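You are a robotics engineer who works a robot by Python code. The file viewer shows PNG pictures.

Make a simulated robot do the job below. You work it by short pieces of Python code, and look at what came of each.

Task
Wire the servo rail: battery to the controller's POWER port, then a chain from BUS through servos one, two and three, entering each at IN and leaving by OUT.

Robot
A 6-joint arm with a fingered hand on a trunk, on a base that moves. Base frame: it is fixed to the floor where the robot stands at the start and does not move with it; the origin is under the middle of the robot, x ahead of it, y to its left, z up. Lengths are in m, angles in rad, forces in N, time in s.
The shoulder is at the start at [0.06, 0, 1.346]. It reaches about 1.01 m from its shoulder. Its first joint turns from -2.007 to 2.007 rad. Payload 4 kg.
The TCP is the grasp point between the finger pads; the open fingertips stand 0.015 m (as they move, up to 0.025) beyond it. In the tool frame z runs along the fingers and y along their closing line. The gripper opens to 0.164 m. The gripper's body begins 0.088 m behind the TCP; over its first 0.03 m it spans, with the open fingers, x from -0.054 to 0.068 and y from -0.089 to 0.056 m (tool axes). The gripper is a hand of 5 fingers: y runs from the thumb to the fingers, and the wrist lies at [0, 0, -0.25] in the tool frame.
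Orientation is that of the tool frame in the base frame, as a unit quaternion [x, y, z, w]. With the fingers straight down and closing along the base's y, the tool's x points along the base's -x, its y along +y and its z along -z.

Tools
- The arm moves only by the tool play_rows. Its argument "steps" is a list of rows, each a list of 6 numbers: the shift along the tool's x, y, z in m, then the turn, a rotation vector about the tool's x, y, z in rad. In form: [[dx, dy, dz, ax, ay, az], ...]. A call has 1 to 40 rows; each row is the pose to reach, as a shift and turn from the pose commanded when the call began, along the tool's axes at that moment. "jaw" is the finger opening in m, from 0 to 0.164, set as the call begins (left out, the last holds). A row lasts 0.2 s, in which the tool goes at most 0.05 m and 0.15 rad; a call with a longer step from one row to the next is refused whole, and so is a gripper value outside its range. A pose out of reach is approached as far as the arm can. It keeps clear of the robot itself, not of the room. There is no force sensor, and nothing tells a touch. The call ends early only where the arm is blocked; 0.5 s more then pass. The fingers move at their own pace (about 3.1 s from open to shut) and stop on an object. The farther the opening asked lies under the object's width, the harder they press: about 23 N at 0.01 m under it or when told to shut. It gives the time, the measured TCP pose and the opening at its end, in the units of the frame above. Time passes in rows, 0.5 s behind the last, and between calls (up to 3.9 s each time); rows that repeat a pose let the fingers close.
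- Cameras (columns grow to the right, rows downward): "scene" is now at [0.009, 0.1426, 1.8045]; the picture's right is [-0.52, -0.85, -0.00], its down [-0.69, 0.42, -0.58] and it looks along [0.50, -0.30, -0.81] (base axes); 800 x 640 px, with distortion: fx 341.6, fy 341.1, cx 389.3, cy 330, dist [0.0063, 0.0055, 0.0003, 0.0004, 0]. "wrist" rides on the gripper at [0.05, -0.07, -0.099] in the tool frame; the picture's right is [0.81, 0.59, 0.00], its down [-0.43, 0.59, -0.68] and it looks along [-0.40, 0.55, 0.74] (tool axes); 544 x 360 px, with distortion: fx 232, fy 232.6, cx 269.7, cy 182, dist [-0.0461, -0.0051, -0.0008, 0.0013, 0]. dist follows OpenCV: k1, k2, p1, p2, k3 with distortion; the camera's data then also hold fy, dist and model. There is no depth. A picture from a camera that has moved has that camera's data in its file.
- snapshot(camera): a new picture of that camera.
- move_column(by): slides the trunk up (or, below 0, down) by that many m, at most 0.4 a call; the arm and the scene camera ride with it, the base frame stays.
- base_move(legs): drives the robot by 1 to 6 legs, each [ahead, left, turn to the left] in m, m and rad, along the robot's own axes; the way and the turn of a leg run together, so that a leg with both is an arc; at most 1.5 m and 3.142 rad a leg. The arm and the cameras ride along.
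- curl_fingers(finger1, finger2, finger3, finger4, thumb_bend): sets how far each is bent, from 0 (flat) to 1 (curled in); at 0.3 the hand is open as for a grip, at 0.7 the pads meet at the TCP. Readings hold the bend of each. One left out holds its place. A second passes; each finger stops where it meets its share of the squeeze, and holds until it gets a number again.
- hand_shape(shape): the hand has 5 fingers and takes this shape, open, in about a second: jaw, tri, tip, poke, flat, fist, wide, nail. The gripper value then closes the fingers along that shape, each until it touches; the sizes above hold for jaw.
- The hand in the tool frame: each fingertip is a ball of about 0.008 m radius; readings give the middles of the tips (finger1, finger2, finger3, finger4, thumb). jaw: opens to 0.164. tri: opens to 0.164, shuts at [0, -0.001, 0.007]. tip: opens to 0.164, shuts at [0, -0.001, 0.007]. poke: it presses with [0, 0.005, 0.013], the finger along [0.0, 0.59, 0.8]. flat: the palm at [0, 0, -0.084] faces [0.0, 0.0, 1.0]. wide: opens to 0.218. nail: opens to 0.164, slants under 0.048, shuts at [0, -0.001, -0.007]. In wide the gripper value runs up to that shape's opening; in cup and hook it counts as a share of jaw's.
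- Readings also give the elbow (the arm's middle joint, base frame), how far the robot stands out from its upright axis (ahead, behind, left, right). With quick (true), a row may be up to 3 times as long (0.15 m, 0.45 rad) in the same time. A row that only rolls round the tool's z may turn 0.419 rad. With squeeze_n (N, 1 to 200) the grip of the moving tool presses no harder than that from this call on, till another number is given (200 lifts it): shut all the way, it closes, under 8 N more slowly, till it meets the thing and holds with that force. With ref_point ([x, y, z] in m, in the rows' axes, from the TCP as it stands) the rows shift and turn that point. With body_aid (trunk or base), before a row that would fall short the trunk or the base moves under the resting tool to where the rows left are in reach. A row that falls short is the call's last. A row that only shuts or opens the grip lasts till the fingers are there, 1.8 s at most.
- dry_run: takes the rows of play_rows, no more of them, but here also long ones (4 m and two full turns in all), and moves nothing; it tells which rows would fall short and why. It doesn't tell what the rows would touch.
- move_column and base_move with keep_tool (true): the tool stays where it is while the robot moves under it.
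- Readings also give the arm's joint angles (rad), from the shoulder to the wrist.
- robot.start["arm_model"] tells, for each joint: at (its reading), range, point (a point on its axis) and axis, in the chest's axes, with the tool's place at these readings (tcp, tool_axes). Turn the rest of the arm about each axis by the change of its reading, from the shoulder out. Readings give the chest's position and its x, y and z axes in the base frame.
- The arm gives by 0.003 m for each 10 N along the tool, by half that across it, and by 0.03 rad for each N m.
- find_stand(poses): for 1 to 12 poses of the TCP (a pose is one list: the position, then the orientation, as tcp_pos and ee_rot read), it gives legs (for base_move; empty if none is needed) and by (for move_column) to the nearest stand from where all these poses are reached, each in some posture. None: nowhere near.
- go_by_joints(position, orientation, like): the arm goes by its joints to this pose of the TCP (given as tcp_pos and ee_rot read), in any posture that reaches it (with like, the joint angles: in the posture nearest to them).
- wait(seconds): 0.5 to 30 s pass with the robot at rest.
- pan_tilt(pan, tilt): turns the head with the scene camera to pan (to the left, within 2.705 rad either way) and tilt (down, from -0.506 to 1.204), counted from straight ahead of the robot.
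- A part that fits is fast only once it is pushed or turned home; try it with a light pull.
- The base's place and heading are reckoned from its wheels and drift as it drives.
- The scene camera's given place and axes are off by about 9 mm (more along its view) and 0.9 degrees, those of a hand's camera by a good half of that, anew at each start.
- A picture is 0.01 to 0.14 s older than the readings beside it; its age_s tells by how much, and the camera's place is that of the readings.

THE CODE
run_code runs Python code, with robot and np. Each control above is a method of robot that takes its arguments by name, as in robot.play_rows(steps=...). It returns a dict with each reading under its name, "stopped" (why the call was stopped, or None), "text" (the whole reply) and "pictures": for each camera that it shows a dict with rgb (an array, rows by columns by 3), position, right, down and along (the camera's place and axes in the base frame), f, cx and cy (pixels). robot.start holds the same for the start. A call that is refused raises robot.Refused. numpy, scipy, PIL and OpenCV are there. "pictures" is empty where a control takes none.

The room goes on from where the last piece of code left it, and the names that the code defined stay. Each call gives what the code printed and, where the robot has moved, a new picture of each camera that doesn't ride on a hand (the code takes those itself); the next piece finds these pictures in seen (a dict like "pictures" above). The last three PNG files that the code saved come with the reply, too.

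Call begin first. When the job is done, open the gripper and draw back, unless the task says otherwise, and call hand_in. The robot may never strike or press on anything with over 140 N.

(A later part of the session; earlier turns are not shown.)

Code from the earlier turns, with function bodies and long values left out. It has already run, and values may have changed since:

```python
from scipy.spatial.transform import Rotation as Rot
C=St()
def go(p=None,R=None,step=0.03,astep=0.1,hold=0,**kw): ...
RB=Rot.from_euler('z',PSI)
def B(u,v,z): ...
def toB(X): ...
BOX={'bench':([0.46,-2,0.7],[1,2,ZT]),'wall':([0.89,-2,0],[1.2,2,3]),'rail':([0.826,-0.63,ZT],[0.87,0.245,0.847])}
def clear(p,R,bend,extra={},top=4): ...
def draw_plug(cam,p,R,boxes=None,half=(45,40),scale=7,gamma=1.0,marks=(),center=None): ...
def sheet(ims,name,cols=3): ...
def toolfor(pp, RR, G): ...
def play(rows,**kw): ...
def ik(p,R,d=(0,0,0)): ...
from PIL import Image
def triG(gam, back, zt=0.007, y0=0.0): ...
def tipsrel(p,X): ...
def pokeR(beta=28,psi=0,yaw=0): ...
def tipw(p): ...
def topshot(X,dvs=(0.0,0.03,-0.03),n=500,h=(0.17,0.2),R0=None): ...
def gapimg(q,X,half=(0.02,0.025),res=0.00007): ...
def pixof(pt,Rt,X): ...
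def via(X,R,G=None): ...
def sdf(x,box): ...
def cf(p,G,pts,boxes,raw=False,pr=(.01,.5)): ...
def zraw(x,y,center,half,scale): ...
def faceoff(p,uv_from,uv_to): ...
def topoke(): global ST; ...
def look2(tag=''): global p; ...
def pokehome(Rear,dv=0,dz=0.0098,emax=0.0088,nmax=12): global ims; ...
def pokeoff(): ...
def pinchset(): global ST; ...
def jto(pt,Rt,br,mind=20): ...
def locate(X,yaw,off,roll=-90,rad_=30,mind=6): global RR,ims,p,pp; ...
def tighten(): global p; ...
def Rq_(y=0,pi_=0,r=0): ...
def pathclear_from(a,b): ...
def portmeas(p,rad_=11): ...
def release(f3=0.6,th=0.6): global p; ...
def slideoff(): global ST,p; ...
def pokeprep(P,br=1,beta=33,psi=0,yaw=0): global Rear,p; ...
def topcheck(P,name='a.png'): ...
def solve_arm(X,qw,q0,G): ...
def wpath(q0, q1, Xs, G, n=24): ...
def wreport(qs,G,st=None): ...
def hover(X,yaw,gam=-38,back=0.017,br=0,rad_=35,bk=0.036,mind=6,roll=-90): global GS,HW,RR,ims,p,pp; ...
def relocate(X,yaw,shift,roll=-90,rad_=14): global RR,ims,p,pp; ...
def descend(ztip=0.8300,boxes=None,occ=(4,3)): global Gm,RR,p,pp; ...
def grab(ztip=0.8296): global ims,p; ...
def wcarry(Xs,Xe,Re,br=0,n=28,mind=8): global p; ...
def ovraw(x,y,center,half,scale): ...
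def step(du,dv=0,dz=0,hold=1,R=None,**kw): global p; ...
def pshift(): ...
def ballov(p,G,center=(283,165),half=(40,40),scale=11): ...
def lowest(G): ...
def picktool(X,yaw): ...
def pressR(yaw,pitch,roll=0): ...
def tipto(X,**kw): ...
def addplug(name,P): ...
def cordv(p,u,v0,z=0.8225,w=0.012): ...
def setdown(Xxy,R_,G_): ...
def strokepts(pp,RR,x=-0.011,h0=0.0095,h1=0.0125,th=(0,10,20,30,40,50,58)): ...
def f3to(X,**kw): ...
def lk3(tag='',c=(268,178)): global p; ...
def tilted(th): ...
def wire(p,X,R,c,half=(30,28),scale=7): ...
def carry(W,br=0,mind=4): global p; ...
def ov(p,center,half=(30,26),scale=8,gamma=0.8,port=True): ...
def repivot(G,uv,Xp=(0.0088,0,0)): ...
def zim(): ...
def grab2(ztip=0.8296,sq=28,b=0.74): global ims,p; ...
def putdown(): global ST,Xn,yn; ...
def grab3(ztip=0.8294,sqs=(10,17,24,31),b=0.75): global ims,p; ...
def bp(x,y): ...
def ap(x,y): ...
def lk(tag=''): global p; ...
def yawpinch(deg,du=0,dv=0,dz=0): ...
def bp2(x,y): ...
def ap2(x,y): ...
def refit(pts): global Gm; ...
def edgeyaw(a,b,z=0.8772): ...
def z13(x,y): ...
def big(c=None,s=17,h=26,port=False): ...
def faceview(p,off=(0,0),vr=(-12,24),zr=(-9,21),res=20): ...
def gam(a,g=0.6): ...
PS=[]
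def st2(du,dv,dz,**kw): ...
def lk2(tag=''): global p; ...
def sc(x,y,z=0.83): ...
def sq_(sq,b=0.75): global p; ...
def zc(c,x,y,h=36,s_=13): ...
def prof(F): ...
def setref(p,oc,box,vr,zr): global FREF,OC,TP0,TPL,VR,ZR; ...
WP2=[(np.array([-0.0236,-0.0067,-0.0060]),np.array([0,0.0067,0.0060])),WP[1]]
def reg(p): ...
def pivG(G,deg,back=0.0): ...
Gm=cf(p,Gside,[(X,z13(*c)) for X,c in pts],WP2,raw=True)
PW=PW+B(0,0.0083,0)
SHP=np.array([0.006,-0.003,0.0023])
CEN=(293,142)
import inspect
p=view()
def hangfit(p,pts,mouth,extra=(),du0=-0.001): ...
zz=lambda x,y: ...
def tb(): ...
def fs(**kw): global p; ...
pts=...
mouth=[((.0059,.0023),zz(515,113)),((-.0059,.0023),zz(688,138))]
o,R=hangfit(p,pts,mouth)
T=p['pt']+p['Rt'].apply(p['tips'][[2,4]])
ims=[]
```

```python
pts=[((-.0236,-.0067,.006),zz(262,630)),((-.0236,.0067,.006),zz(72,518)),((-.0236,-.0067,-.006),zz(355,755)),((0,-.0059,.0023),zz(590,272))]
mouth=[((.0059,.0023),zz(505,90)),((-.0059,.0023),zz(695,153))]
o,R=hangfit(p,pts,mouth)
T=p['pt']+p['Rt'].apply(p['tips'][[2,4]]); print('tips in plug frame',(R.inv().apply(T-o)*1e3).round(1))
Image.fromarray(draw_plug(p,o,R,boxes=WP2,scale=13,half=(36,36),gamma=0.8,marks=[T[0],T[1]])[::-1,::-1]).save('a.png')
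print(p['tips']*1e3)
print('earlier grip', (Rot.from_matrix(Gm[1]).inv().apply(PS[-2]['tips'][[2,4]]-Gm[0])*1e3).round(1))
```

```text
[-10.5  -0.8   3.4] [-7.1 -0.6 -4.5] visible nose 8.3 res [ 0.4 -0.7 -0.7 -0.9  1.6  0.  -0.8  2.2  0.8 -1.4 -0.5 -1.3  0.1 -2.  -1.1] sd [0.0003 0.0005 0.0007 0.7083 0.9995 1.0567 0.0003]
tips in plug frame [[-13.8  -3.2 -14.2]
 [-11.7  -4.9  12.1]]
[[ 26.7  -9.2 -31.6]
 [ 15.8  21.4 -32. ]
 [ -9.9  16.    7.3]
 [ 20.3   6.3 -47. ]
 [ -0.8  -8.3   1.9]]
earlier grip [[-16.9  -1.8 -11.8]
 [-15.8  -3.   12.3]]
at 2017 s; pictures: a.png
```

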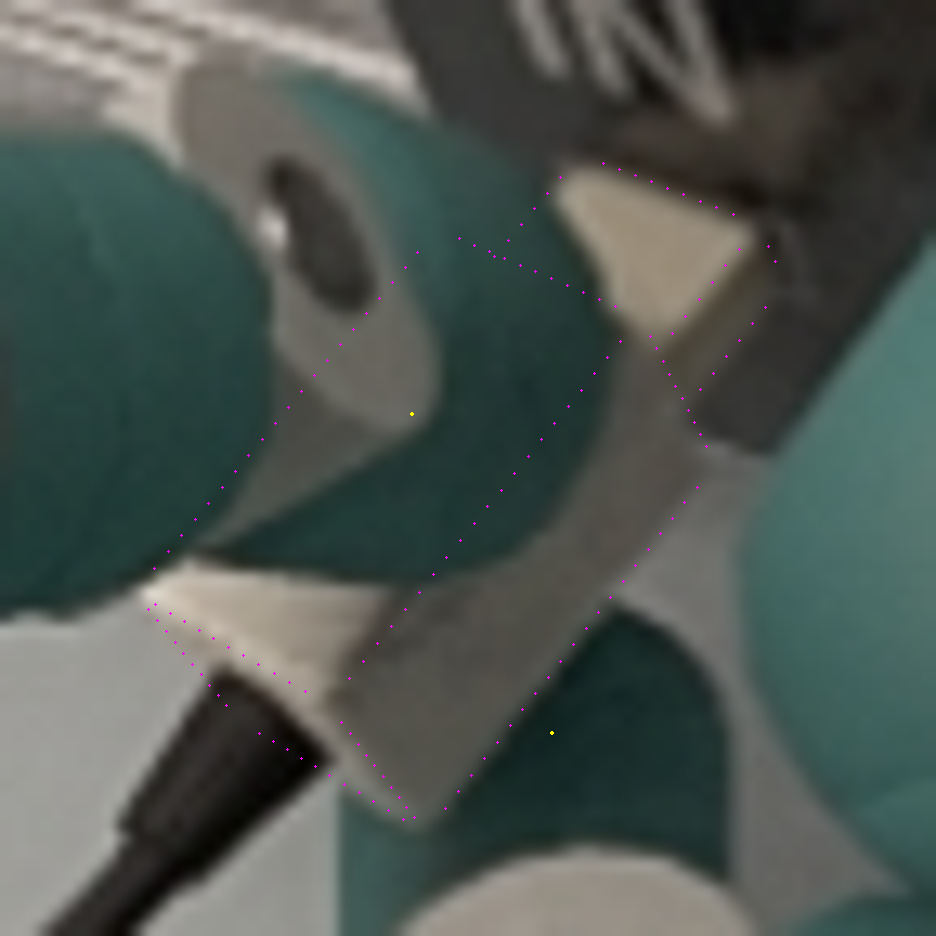

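```python
Gold=Gm
G0=(p['Rt'].inv().apply(o-p['pt']),(p['Rt'].inv()*R).as_matrix())
Gn=cf(p,G0,pts+[((.0088,.0059,.0023),zz(505,90)),((.0088,-.0059,.0023),zz(695,153))],WP2,raw=True)
print('plug now',(toB(p['pt']+p['Rt'].apply(Gn[0])-PW)*1e3).round(1))
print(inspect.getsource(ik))
ST=['H','H',0.64,1.0,0.69]
print('now',clear(C.p,C.R,ST))
m=Gn[0]+Gn[1]@np.array([-0.013,-0.004,0])
for dy in (0,-4,-8,-12,-16):
    Rt=Rot.from_rotvec([0,0,np.radians(dy)])*C.R
    pt=PW+B(-0.0053-0.013,-0.004,0)-Rt.apply(m)
    print(dy,clear(pt,Rt,ST,top=3),ik(pt,Rt,0) if True else '')
```

```text
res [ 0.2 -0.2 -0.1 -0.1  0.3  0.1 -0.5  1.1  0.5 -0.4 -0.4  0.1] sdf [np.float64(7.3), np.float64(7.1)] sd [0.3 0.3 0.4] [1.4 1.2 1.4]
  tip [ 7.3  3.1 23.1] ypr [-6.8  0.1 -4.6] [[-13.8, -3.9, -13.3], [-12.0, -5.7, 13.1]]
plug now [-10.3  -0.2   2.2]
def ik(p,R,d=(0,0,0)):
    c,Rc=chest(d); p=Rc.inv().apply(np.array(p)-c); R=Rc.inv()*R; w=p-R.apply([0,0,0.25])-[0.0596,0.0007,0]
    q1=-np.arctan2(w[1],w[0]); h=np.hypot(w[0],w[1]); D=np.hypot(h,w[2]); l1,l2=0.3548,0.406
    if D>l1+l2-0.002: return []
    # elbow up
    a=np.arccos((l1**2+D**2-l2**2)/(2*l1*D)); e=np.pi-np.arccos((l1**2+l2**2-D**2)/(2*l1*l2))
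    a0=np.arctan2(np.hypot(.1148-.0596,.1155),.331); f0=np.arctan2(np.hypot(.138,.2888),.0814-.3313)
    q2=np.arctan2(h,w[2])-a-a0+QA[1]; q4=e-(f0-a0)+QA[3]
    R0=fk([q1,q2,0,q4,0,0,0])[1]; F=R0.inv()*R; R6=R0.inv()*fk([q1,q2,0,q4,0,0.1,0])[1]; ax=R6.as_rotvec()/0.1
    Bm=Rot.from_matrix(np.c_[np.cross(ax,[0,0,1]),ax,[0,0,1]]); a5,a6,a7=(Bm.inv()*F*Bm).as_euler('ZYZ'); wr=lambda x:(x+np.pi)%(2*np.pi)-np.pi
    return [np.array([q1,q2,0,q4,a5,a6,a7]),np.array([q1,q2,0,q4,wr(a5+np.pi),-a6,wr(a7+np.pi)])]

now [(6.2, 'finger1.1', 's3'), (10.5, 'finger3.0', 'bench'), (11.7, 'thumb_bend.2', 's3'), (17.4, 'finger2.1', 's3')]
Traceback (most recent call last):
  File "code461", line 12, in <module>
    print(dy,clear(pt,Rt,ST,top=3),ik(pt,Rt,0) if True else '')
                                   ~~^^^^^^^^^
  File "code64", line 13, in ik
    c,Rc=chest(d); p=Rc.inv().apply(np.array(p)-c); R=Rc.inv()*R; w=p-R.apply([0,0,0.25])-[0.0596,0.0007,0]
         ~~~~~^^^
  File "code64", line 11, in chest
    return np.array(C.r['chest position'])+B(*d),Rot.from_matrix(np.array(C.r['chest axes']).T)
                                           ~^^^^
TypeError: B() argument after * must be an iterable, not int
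at 2017 s; pictures: none, as the robot has not moved
```

```python
for dy in (0,-4,-8,-12,-16):
    Rt=Rot.from_rotvec([0,0,np.radians(dy)])*C.R
    pt=PW+B(-0.0053-0.013,-0.004,0)-Rt.apply(m)
    print(dy,clear(pt,Rt,ST,top=3),ik(pt,Rt)[0].round(2))
print((RB.inv()*C.R).apply([0,0,1]).round(3), BOX['s3'], toB(PW))
```

```text
0 [(0.4, 'finger1.1', 's3'), (6.0, 'thumb_bend.2', 's3'), (8.8, 'finger3.0', 'bench')] [0.86 1.22 0.   1.32 1.47 1.32 0.3 ]
-4 [(3.6, 'finger1.1', 's3'), (5.8, 'thumb_bend.2', 's3'), (8.8, 'finger3.0', 'bench')] [0.86 1.18 0.   1.39 1.54 1.28 0.26]
-8 [(5.7, 'thumb_bend.2', 's3'), (6.8, 'finger1.1', 's3'), (8.8, 'finger3.0', 'bench')] [0.85 1.15 0.   1.47 1.62 1.24 0.22]
-12 [(5.6, 'thumb_bend.2', 's3'), (8.8, 'finger3.0', 'bench'), (10.1, 'finger1.1', 's3')] [0.85 1.13 0.   1.53 1.7  1.2  0.17]
-16 [(5.5, 'thumb_bend.2', 's3'), (8.8, 'finger3.0', 'bench'), (13.3, 'finger1.1', 's3')] [0.84 1.1  0.   1.6  1.79 1.18 0.12]
[ 0.771  0.581 -0.261] (array([ 0.8145, -0.524 ,  0.845 ]), array([ 0.872, -0.452,  0.92 ])) [ 0.8135 -0.4707  0.8702]
at 2017 s; pictures: none, as the robot has not moved
```

```python
ims=[ov(p,(276,172),(36,36),6,port=False)]
play([(C.p,C.R)],squeeze_n=9); fs(finger3=0.75)
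play([(C.p,C.R)],squeeze_n=13); fs(finger3=0.75)
sheet(ims,'a.png',3)
Image.fromarray(ov(p,(276,176),(36,36),13,port=False)).save('b.png'); print(p['tips']*1e3)
```

```text
{'finger3': 0.75} [0.75, 0.75, 0.65, 1.0, 0.67] [[-23.6, -3.5, -9.5], [-22.6, -3.8, 15.6]]
{'finger3': 0.75} [0.75, 0.75, 0.65, 1.0, 0.67] [[-23.1, -2.6, -9.3], [-23.4, -4.8, 16.4]]
[[ 26.7  -9.2 -31.6]
 [ 15.8  21.4 -32. ]
 [ -9.1  14.4   8.6]
 [ 20.3   6.3 -47. ]
 [  0.   -8.2   0.4]]
at 2021 s; pictures: scene, a.png, b.png
```

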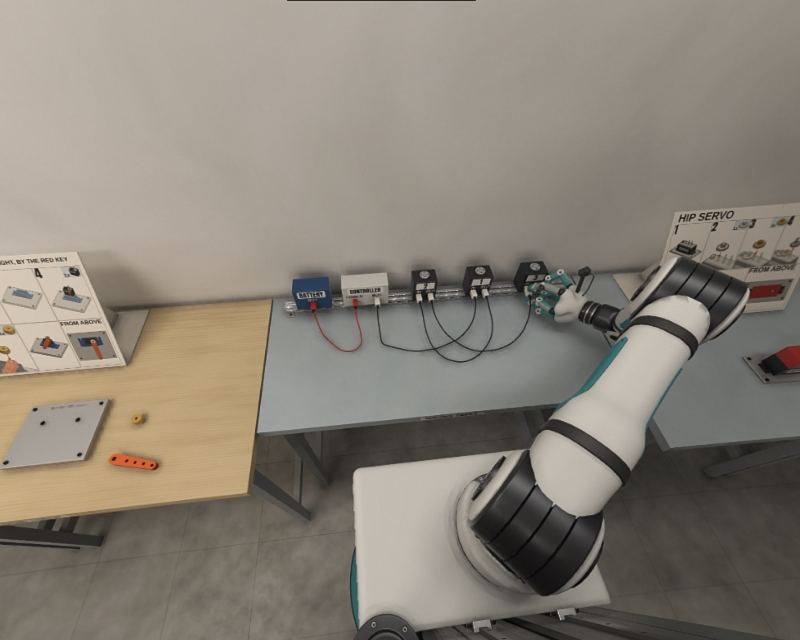

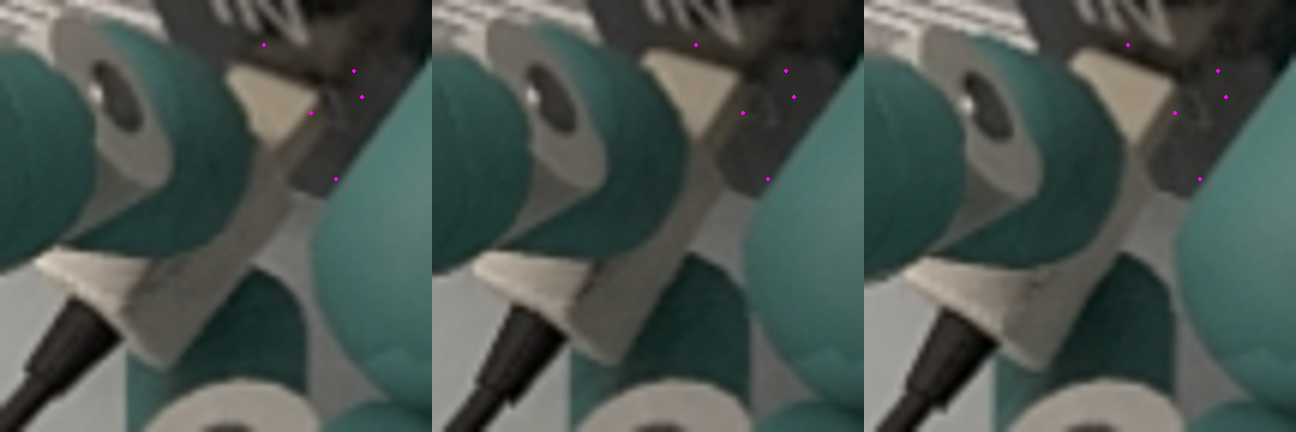

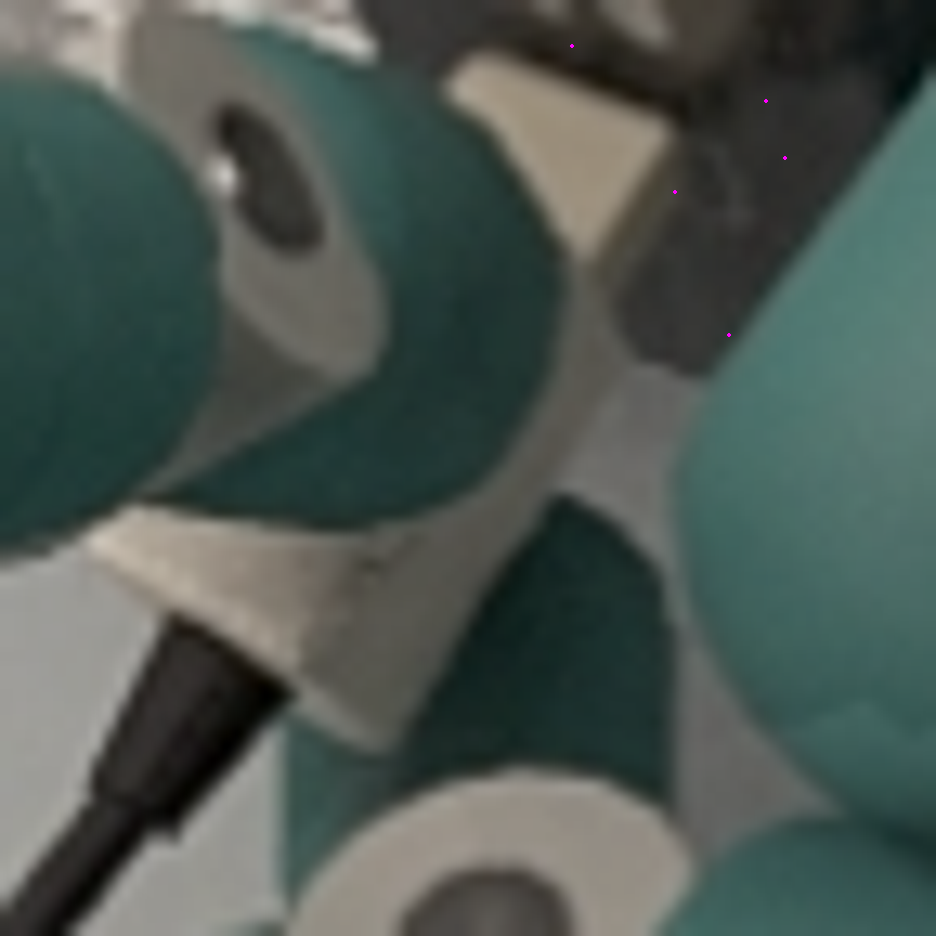

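```python
pts=[((-.0236,-.0067,.006),zz(300,665)),((-.0236,.0067,.006),zz(85,543)),((-.0236,-.0067,-.006),zz(385,758)),((.0088,.0059,.0023),zz(478,52)),((.0088,-.0059,.0023),zz(672,125))]
Gn=cf(p,Gn,pts,WP2,raw=True)
o=p['pt']+p['Rt'].apply(Gn[0]); R=p['Rt']*Rot.from_matrix(Gn[1])
print('plug now',(toB(o-PW)*1e3).round(1),'nose',(toB(o+R.apply([.0088,0,0])-PW)*1e3).round(1))
T=p['pt']+p['Rt'].apply(p['tips'][[2,4]])
Image.fromarray(draw_plug(p,o,R,boxes=WP2,scale=13,half=(36,36),gamma=0.8,marks=[T[0],T[1]])[::-1,::-1]).save('a.png')
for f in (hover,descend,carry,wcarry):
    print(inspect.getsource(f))
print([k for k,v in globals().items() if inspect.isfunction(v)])
```

```text
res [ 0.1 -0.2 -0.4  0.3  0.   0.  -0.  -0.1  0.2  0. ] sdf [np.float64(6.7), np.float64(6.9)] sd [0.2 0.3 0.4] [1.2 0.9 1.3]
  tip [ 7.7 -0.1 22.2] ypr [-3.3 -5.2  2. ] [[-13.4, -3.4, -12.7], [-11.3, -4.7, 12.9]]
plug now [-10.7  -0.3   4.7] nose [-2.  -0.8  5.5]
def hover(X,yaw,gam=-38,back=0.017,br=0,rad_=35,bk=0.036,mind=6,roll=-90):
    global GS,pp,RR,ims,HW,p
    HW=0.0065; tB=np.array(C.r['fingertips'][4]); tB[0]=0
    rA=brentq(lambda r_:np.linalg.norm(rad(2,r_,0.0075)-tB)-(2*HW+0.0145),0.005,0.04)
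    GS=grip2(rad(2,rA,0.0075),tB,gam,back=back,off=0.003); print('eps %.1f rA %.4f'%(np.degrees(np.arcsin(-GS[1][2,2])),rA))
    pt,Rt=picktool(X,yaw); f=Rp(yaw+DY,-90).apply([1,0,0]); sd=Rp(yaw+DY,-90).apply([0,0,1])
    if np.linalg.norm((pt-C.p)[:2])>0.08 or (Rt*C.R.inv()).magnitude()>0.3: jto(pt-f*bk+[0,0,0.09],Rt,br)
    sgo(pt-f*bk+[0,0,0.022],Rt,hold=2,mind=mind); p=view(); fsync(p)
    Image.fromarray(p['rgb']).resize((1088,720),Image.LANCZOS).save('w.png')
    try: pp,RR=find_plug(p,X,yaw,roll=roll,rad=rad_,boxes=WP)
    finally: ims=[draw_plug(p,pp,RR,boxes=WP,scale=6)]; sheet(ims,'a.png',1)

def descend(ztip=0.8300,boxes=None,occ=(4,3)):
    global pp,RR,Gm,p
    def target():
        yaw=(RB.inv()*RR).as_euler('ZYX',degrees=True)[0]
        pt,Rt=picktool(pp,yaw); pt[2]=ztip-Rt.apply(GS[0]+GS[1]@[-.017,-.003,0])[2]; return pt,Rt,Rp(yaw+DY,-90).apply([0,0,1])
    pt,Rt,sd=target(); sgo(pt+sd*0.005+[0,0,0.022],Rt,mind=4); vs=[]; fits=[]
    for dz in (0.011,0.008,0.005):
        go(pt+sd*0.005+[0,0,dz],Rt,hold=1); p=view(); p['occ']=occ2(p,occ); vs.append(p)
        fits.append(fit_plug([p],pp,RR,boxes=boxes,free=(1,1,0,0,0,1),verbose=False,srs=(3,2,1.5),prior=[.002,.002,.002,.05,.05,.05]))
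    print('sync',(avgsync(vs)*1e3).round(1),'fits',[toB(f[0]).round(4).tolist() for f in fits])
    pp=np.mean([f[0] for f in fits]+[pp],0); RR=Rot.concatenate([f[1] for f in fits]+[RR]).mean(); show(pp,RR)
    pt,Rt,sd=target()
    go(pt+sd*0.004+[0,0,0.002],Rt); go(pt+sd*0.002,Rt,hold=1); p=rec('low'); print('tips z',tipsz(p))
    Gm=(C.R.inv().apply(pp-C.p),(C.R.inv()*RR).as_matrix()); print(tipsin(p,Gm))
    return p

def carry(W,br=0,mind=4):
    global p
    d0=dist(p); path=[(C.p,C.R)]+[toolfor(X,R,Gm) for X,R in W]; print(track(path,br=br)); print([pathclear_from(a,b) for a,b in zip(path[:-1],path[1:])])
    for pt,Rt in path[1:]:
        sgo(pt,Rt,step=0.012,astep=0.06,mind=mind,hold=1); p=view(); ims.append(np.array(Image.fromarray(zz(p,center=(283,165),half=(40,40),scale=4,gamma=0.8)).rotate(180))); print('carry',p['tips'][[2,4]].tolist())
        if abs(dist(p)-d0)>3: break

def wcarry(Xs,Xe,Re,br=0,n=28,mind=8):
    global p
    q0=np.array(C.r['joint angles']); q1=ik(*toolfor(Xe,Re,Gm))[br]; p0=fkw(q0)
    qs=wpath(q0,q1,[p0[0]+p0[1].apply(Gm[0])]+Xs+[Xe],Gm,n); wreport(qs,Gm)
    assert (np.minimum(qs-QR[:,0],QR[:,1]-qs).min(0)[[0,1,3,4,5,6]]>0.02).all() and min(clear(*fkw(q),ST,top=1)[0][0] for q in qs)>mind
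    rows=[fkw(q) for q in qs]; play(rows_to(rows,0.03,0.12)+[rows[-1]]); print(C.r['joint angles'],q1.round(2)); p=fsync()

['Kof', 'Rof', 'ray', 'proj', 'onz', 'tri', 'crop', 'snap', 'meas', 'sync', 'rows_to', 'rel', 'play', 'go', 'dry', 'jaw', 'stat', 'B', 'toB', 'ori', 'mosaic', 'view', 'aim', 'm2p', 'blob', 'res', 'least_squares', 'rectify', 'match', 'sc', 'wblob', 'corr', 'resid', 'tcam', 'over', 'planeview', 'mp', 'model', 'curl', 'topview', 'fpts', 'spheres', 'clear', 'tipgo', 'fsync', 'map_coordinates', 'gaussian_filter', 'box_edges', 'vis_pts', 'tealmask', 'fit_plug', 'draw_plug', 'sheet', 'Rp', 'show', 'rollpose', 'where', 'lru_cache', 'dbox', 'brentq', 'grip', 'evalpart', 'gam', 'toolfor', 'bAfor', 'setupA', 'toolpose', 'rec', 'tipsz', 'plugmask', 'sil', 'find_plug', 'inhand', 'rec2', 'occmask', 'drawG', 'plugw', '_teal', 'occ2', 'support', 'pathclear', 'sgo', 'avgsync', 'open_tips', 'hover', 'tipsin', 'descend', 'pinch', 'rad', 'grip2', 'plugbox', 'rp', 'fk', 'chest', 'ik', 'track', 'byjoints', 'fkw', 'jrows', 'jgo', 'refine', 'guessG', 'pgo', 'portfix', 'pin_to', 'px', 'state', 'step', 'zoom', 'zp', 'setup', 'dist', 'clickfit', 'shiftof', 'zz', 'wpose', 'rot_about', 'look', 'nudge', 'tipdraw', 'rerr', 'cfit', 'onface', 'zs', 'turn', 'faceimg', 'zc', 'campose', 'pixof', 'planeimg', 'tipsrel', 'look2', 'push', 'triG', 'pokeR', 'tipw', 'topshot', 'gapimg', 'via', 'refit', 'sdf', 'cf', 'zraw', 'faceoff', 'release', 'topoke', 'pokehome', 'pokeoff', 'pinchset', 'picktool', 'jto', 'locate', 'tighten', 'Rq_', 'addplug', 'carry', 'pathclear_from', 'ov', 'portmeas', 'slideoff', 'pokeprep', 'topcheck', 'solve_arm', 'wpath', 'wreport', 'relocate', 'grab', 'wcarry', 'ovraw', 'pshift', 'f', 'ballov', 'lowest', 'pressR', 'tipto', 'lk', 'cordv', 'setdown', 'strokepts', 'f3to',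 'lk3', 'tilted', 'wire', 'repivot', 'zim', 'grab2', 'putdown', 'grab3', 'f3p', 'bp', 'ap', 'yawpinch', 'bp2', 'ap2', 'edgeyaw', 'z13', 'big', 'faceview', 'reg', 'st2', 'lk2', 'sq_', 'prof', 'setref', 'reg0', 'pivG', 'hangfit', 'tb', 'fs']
at 2021 s; pictures: a.png
```

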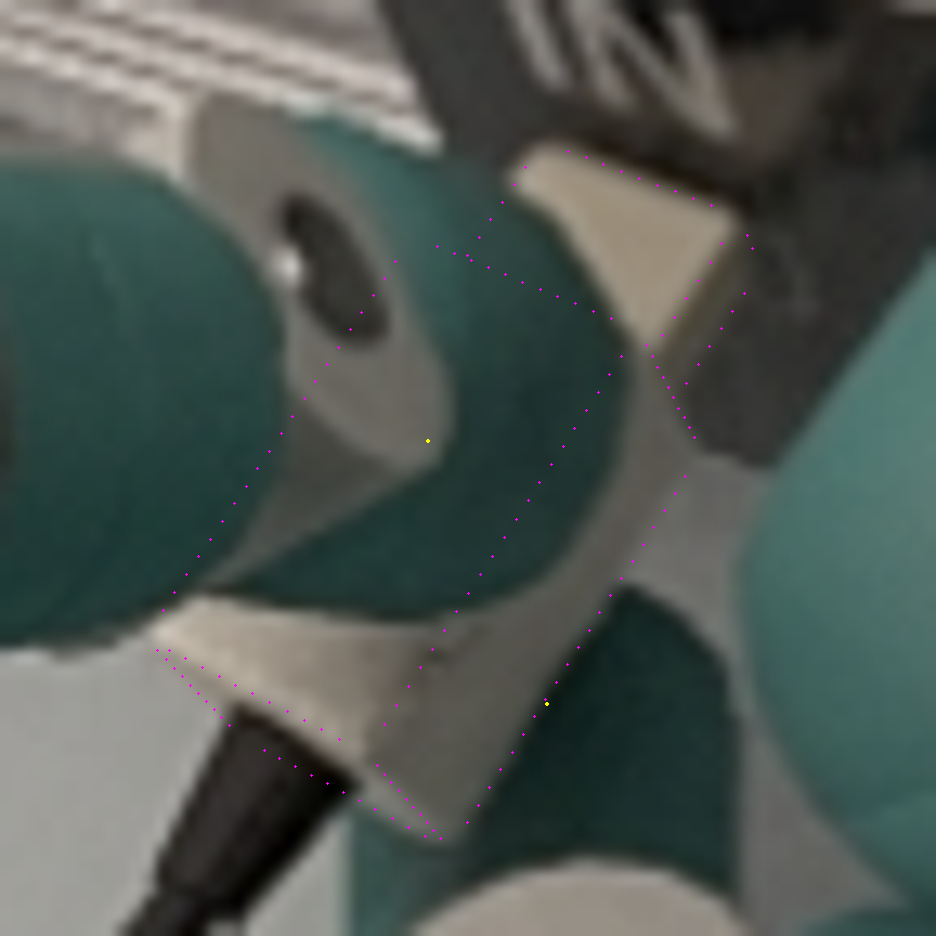

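```python
Gm=Gn; pref=p; print(SHP,CEN)
ST=['H','H',0.65,1.0,0.69]
RI=Rq_(-7,0,0)
for du in (-14,-10.4,-8,-6):
    pt,Rt=toolfor(PW+B(du*1e-3,-0.0005,-0.0007),RI,Gm); print(du,clear(pt,Rt,ST,top=3),ik(pt,Rt)[0].round(2))
go(C.p+B(-0.004,0,0),step=0.002,hold=1)
ims=[]; st2(-14.5,-0.5,1.5); st2(-13,-0.5,-0.7); st2(-11.8,-0.5,-0.7)
sheet(ims,'a.png',4); Image.fromarray(ov(p,(276,176),(36,36),13,port=False)).save('b.png')
```

```text
[ 0.006  -0.003   0.0023] (293, 142)
-14 [(8.4, 'finger1.1', 's3'), (13.4, 'thumb_bend.2', 's3'), (14.2, 'finger3.0', 'bench')] [0.86 1.13 0.   1.44 1.47 1.21 0.33]
-10.4 [(4.8, 'finger1.1', 's3'), (9.8, 'thumb_bend.2', 's3'), (14.2, 'finger3.0', 'bench')] [0.85 1.13 0.   1.43 1.48 1.2  0.34]
-8 [(2.4, 'finger1.1', 's3'), (7.4, 'thumb_bend.2', 's3'), (14.2, 'finger3.0', 'bench')] [0.85 1.14 0.   1.42 1.48 1.2  0.34]
-6 [(0.4, 'finger1.1', 's3'), (5.4, 'thumb_bend.2', 's3'), (14.2, 'finger3.0', 'bench')] [0.85 1.14 0.   1.41 1.48 1.2  0.34]
(-14.5, -0.5, 1.5) err [0.2 1.1 1.4] tips [[-9.1, 14.4, 8.6], [0.0, -8.2, 0.4]] shift [0.2 0. ]
   reg -1.15 1.45 0.96
(-13, -0.5, -0.7) err [-0.4  0.5  0.8] tips [[-9.1, 14.4, 8.6], [0.0, -8.2, 0.4]] shift [0.2 0.2]
   reg -0.6 1.75 0.94
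(-11.8, -0.5, -0.7) err [-0.2  1.1  1. ] tips [[-9.1, 14.4, 8.6], [0.0, -8.2, 0.4]] shift [0.2 0.2]
   reg -1.65 1.15 0.93
at 2024 s; pictures: scene, a.png, b.png
```

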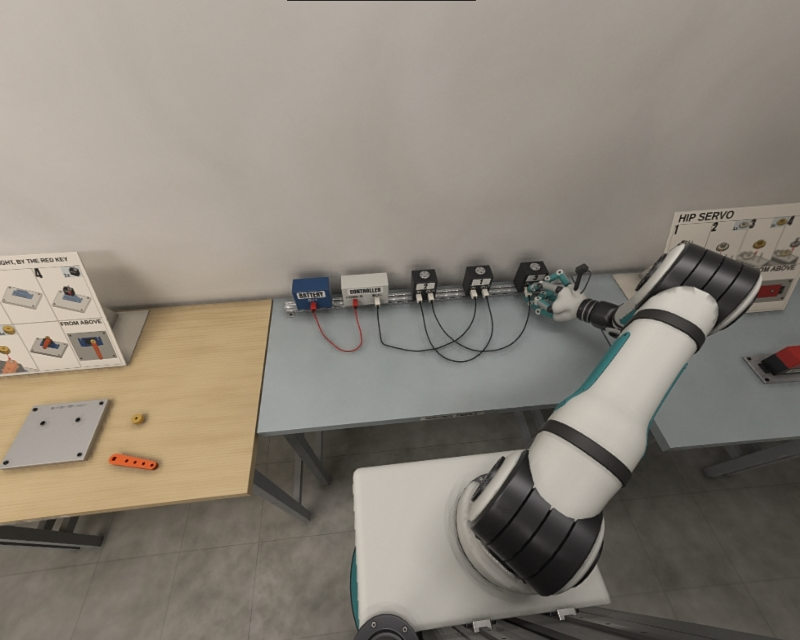

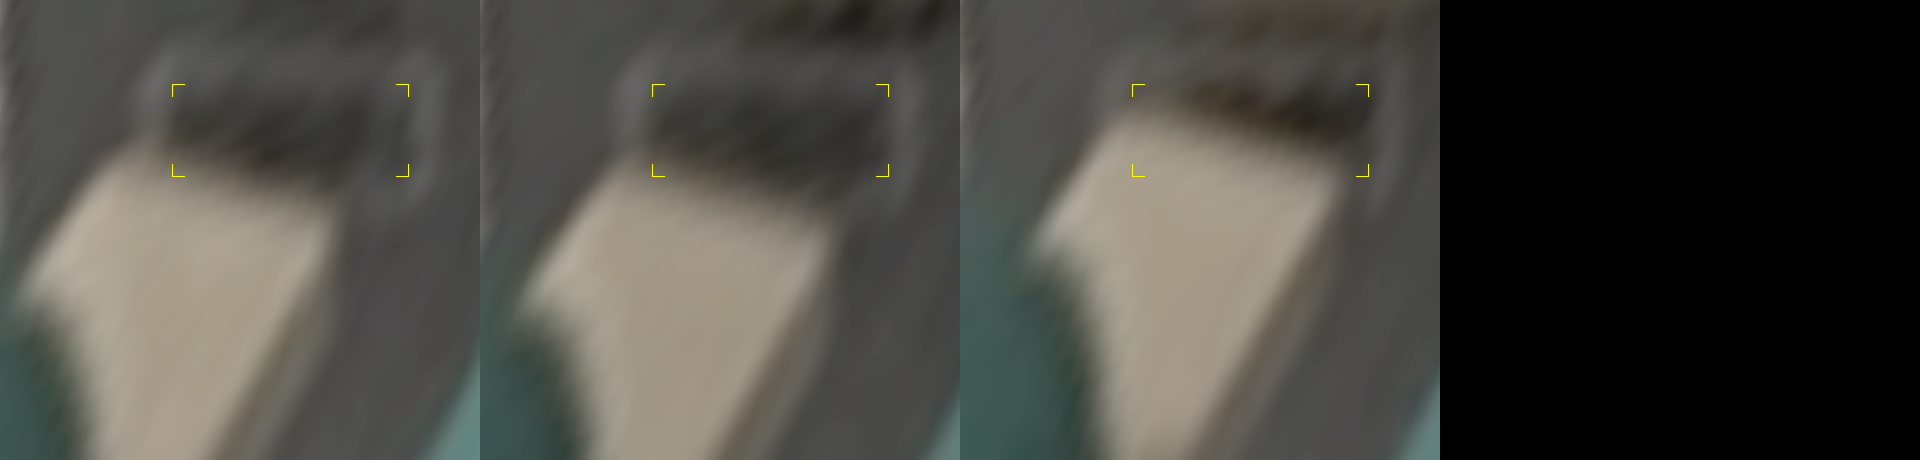

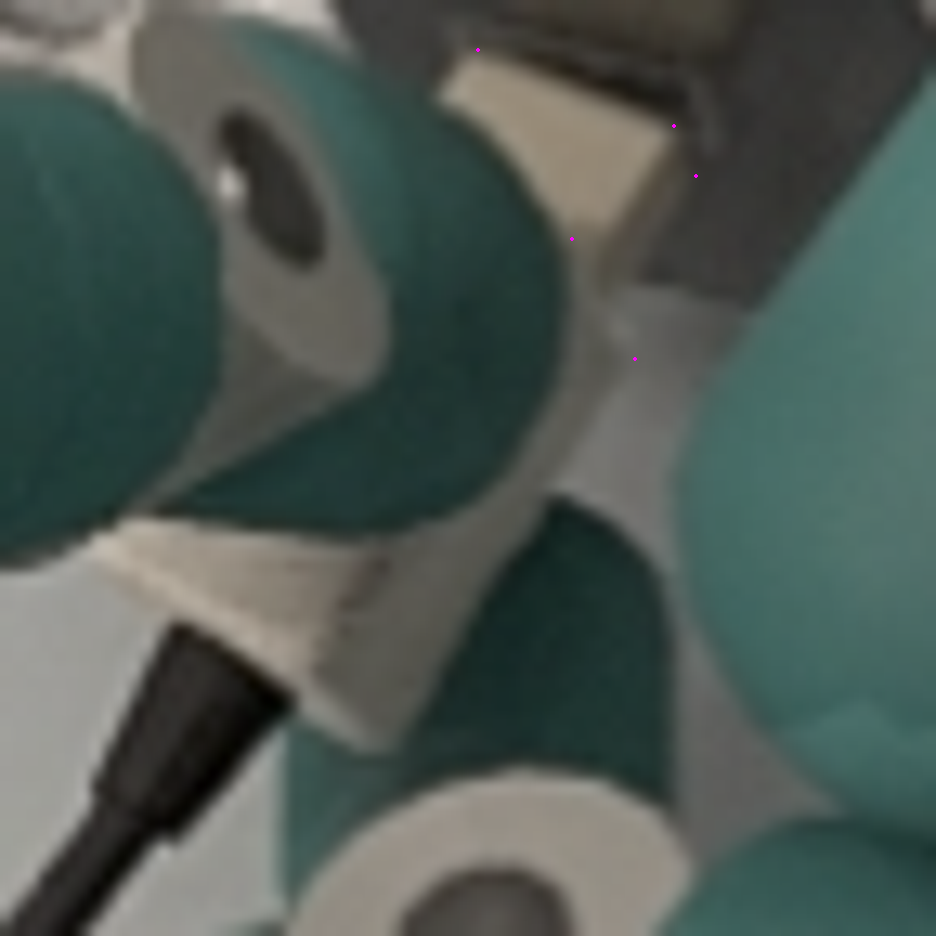

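```python
RI=Rq_(-7,-3.5,0)
for du in (-10.4,-8,-6):
    pt,Rt=toolfor(PW+B(du*1e-3,-0.0005,-0.0007),RI,Gm); print(du,clear(pt,Rt,ST,top=3),ik(pt,Rt)[0].round(2))
ims=[]; st2(-12.8,-0.1,-1.2); st2(-11.8,-0.1,-1.2); st2(-11.0,-0.1,-1.2); st2(-10.2,-0.1,-1.2)
sheet(ims,'a.png',4)
```

```text
-10.4 [(7.2, 'finger1.1', 's3'), (10.4, 'finger3.0', 'bench'), (10.6, 'thumb_bend.2', 's3')] [0.86 1.15 0.   1.43 1.52 1.24 0.26]
-8 [(4.8, 'finger1.1', 's3'), (8.2, 'thumb_bend.2', 's3'), (10.4, 'finger3.0', 'bench')] [0.85 1.16 0.   1.42 1.52 1.23 0.27]
-6 [(2.8, 'finger1.1', 's3'), (6.2, 'thumb_bend.2', 's3'), (10.4, 'finger3.0', 'bench')] [0.85 1.16 0.   1.41 1.52 1.23 0.27]
(-12.8, -0.1, -1.2) err [ 0.  -0.5  1.9] tips [[-9.1, 14.4, 8.6], [0.0, -8.2, 0.4]] shift [0.2 0.2]
   reg -0.2 -1.05 0.96
(-11.8, -0.1, -1.2) err [-0.7 -0.3  0.7] tips [[-9.1, 14.4, 8.6], [0.0, -8.2, 0.4]] shift [0.2 0.2]
   reg -1.85 2.75 0.95
(-11.0, -0.1, -1.2) err [0.3 0.8 1.9] tips [[-9.1, 14.4, 8.6], [0.0, -8.2, 0.4]] shift [0.2 0.2]
   reg -0.65 -1.3 0.94
(-10.2, -0.1, -1.2) err [-0.1  0.6  1.5] tips [[-9.9, 15.4, 7.7], [0.5, -7.2, 2.0]] shift [0.6 1. ]
   reg -1.85 0.95 0.93
at 2026 s; pictures: scene, a.png
```

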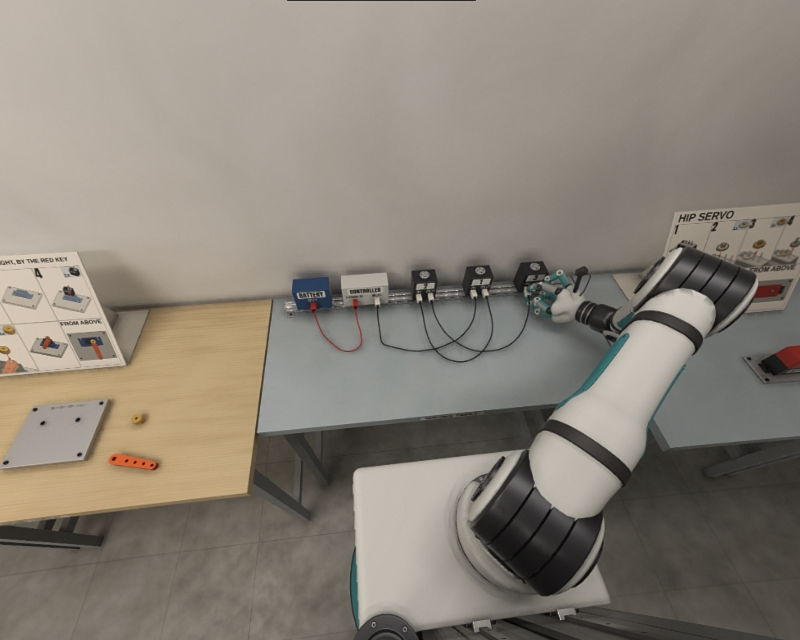

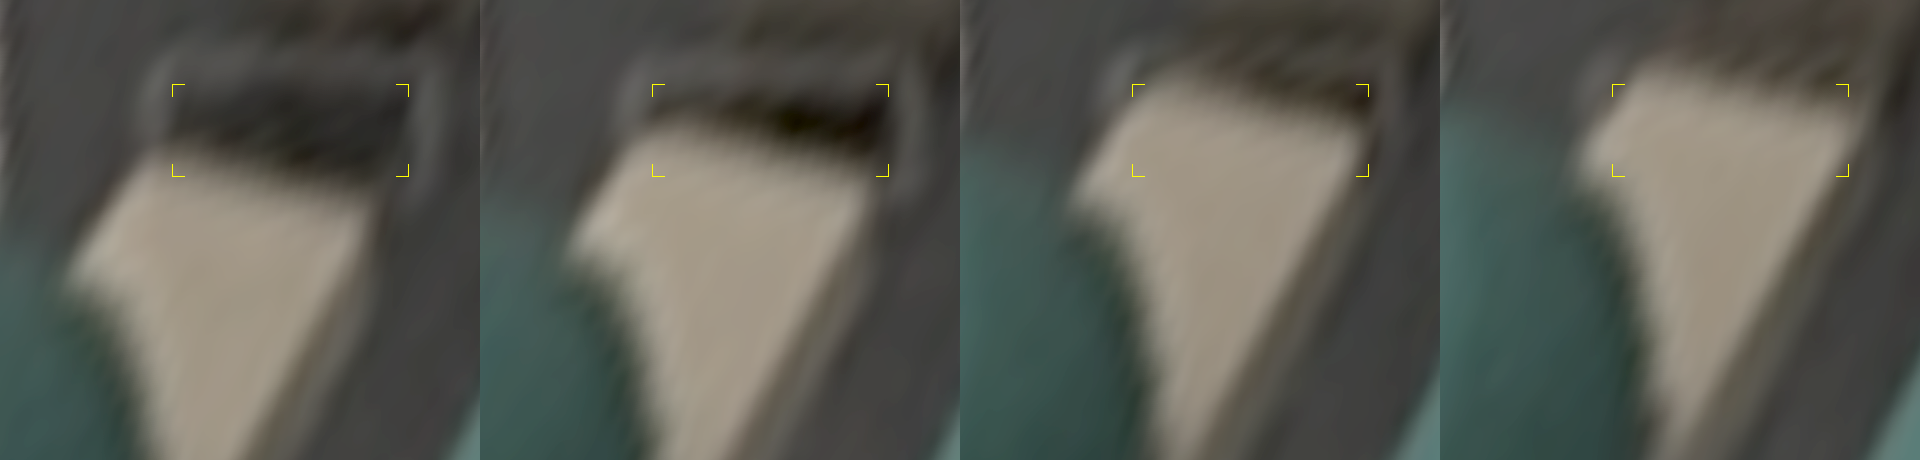

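```python
ims=[]; st2(-12.2,0.6,-1.7); st2(-11.3,0.8,-1.7); st2(-10.5,0.8,-1.7); st2(-9.7,0.8,-1.7)
sheet(ims,'a.png',4); Image.fromarray(ov(p,(276,176),(36,36),13,port=False)).save('b.png')
```

```text
(-12.2, 0.6, -1.7) err [-0.1 -0.1  0.2] tips [[-9.9, 15.4, 7.7], [0.5, -7.2, 2.0]] shift [0.6 0.6]
   reg -1.35 2.5 0.95
(-11.3, 0.8, -1.7) err [ 1.3  0.2 -0.1] tips [[-9.9, 15.4, 7.7], [0.5, -7.2, 2.0]] shift [0.6 0.6]
   reg -0.7 -0.6 0.95
(-10.5, 0.8, -1.7) err [-0.2 -0.2  0.7] tips [[-9.9, 15.4, 7.7], [0.5, -7.2, 2.0]] shift [0.6 0.6]
   reg -1.1 1.3 0.94
(-9.7, 0.8, -1.7) err [-0.3  1.5  1.3] tips [[-9.9, 15.4, 7.7], [0.5, -7.2, 2.0]] shift [0.6 0.4]
   reg -2.25 0.2 0.93
at 2028 s; pictures: scene, a.png, b.png
```

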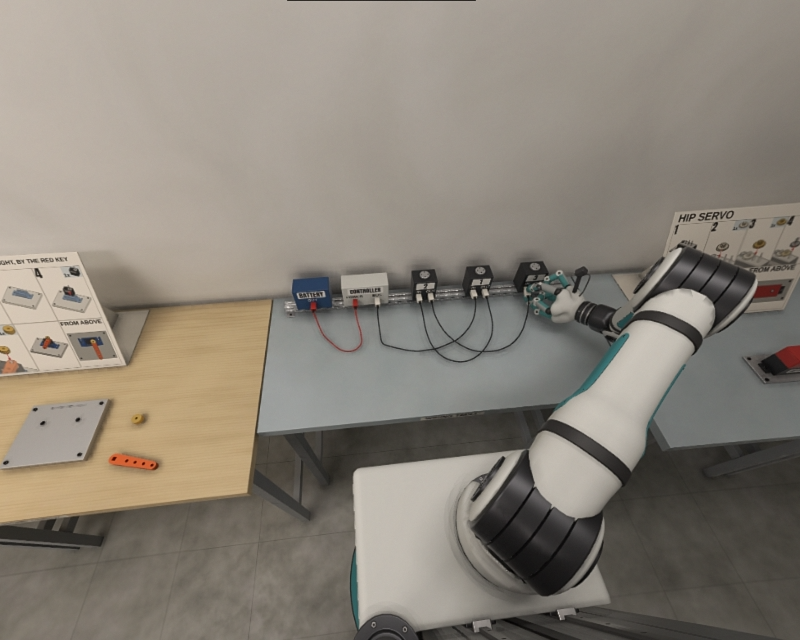

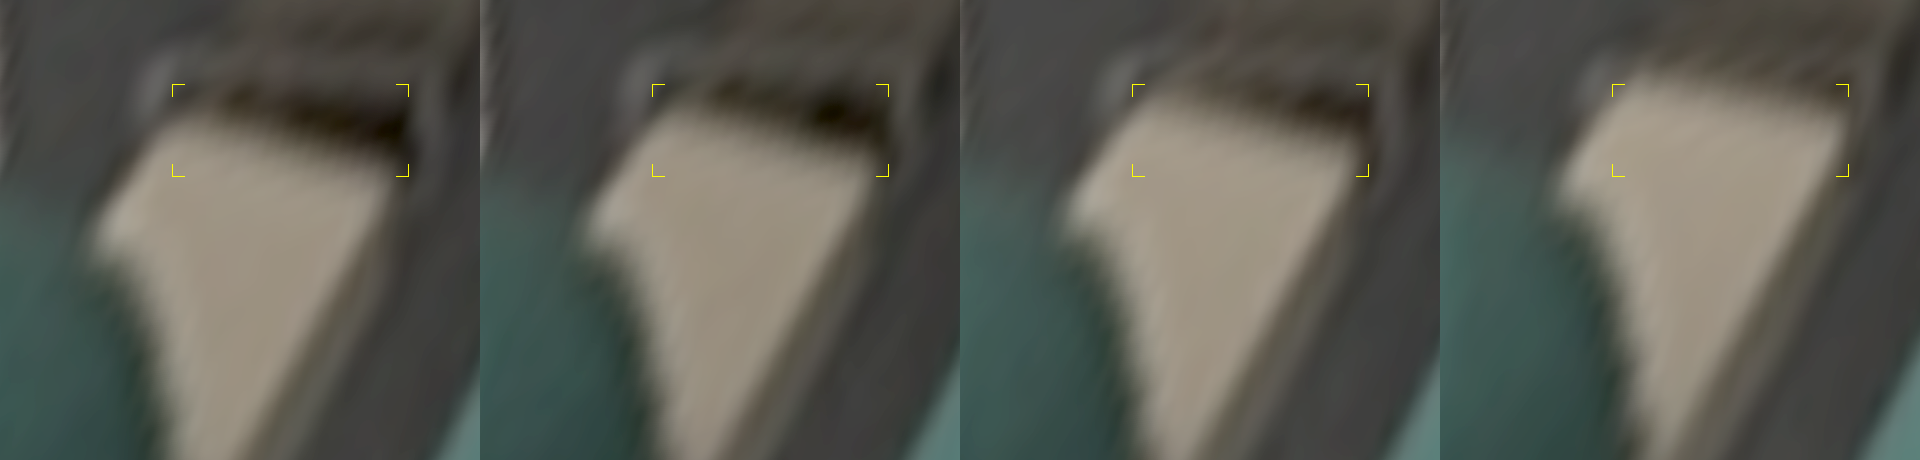

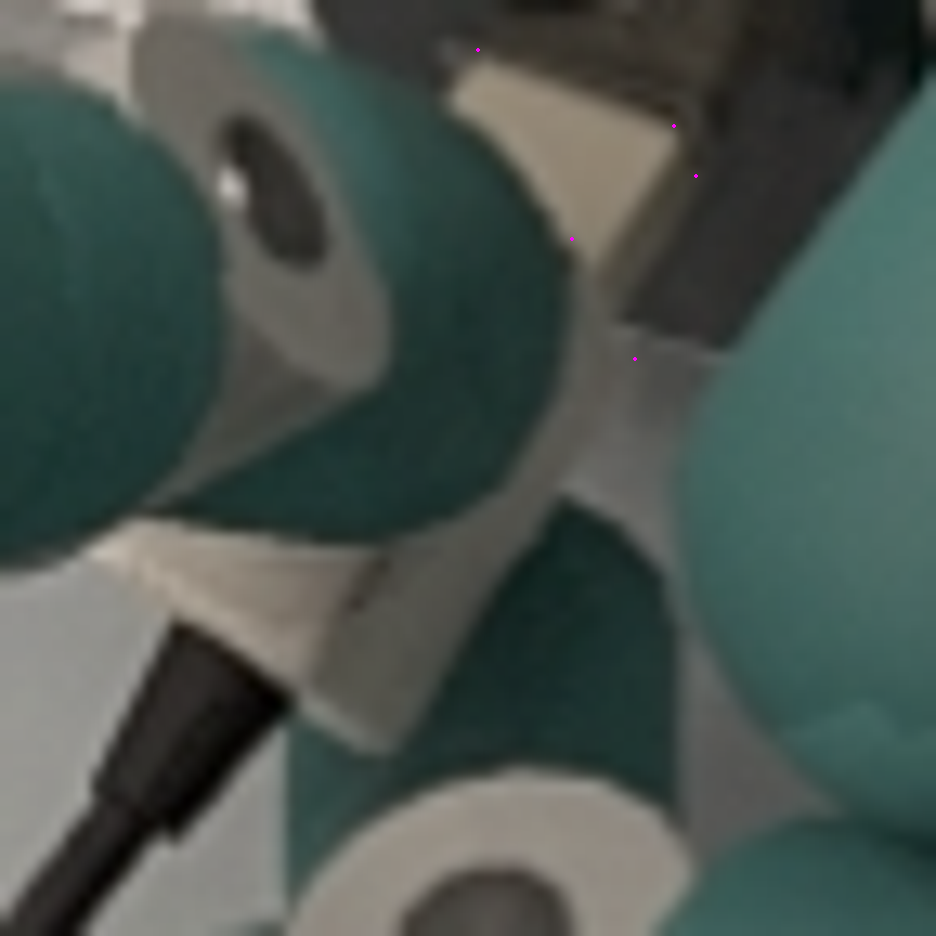

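```python
ims=[]; st2(-9.4,1.2,-1.7); st2(-8.6,1.2,-1.7); st2(-7.8,1.1,-1.7)
sheet(ims,'a.png',4); Image.fromarray(ov(p,(276,176),(36,36),13,port=False)).save('b.png')
```

```text
(-9.4, 1.2, -1.7) err [-0.6  1.1  1.2] tips [[-9.9, 15.4, 7.7], [0.5, -7.2, 2.0]] shift [0.6 0.4]
   reg -2.25 0.2 0.93
(-8.6, 1.2, -1.7) err [-0.7  0.5  1.2] tips [[-9.9, 15.4, 7.7], [0.5, -7.2, 2.0]] shift [0.8 1. ]
   reg -0.5 0.9 0.94
(-7.8, 1.1, -1.7) err [-1.  -0.3  1. ] tips [[-9.9, 15.4, 7.7], [0.5, -7.2, 2.0]] shift [0.8 1.4]
   reg -0.35 0.8 0.93
at 2030 s; pictures: scene, a.png, b.png
```

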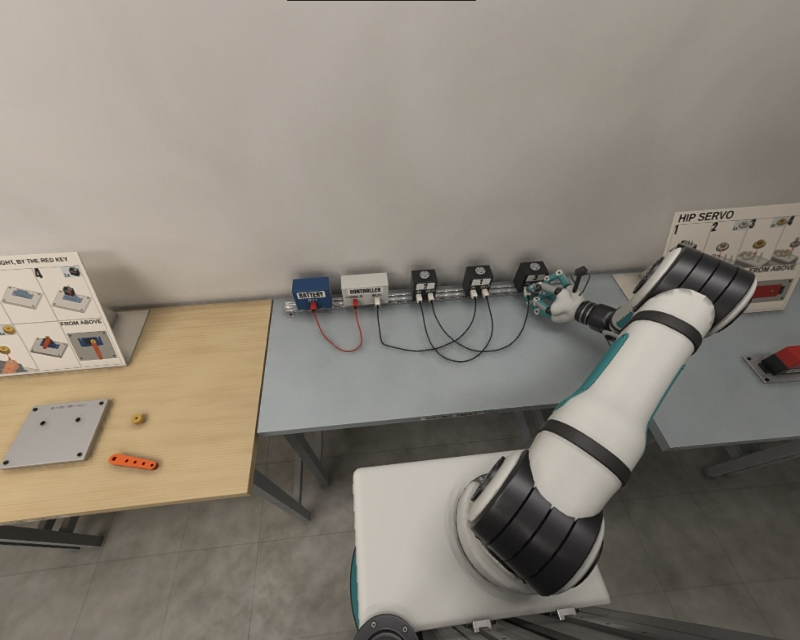

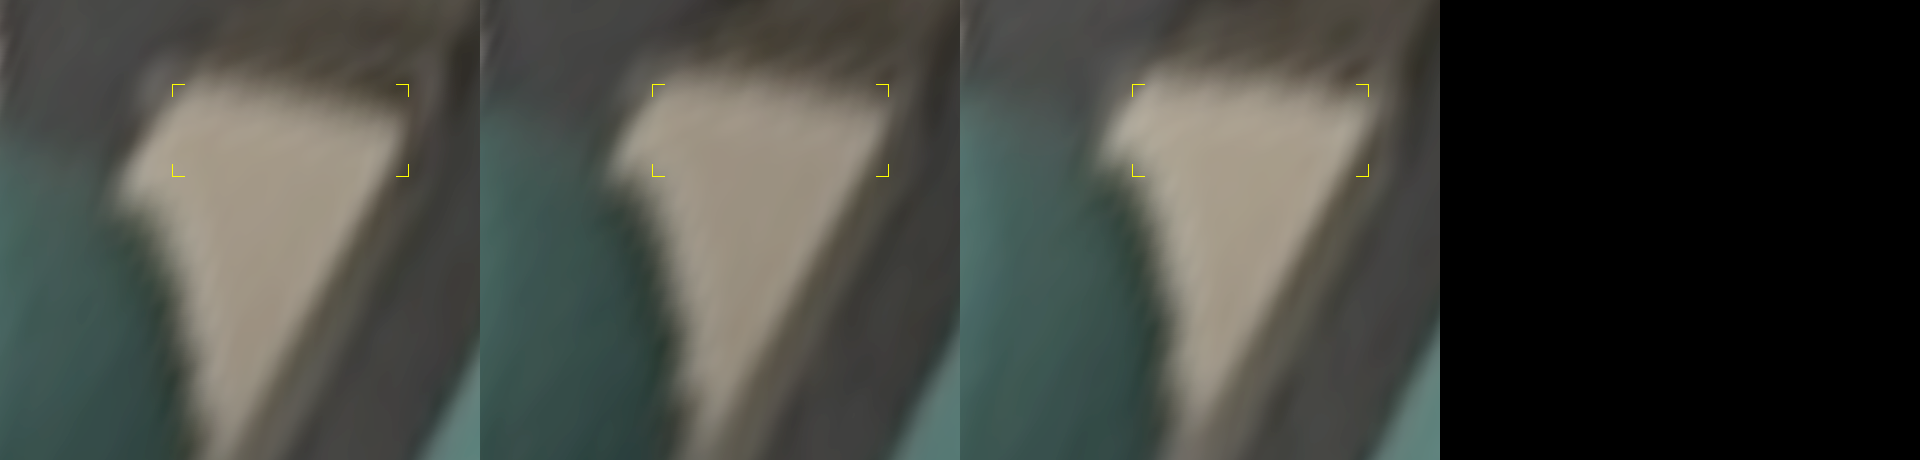

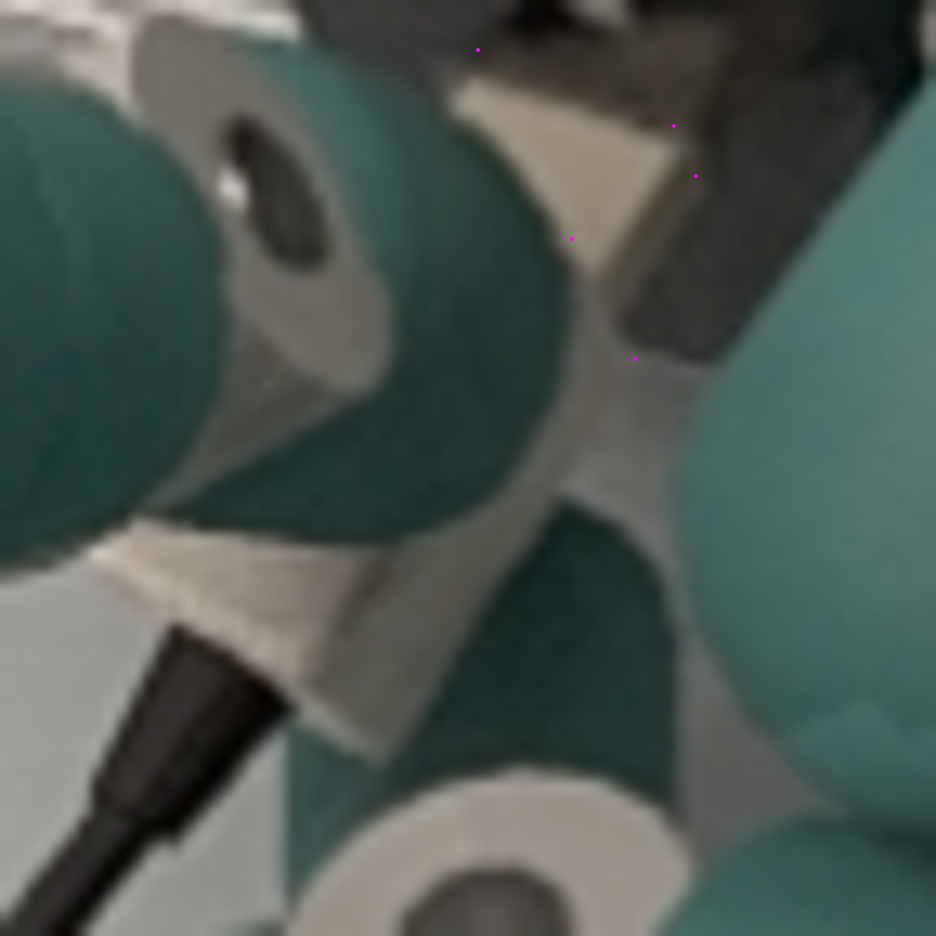

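```python
ims=[]; st2(-9.4,1.9,-1.7); st2(-8.6,1.9,-1.7); st2(-7.8,1.8,-1.7); st2(-7.0,1.6,-1.7)
sheet(ims,'a.png',4); Image.fromarray(ov(p,(276,176),(36,36),13,port=False)).save('b.png')
```

```text
(-9.4, 1.9, -1.7) err [0.9 0.1 0.7] tips [[-9.9, 15.4, 7.7], [0.5, -7.2, 2.0]] shift [1.  1.6]
   reg -0.75 0.6 0.93
(-8.6, 1.9, -1.7) err [0.  0.2 0.7] tips [[-9.9, 15.4, 7.7], [0.5, -7.2, 2.0]] shift [1.2 1.6]
   reg -0.65 0.6 0.93
(-7.8, 1.8, -1.7) err [-0.6  0.3  0.6] tips [[-9.9, 15.4, 7.7], [0.5, -7.2, 2.0]] shift [1.2 1.6]
   reg -0.45 0.4 0.93
(-7.0, 1.6, -1.7) err [-1.2  0.4  0.6] tips [[-9.9, 15.4, 7.7], [0.5, -7.2, 2.0]] shift [1.2 1.8]
   reg -0.4 0.35 0.94
at 2032 s; pictures: scene, a.png, b.png
```

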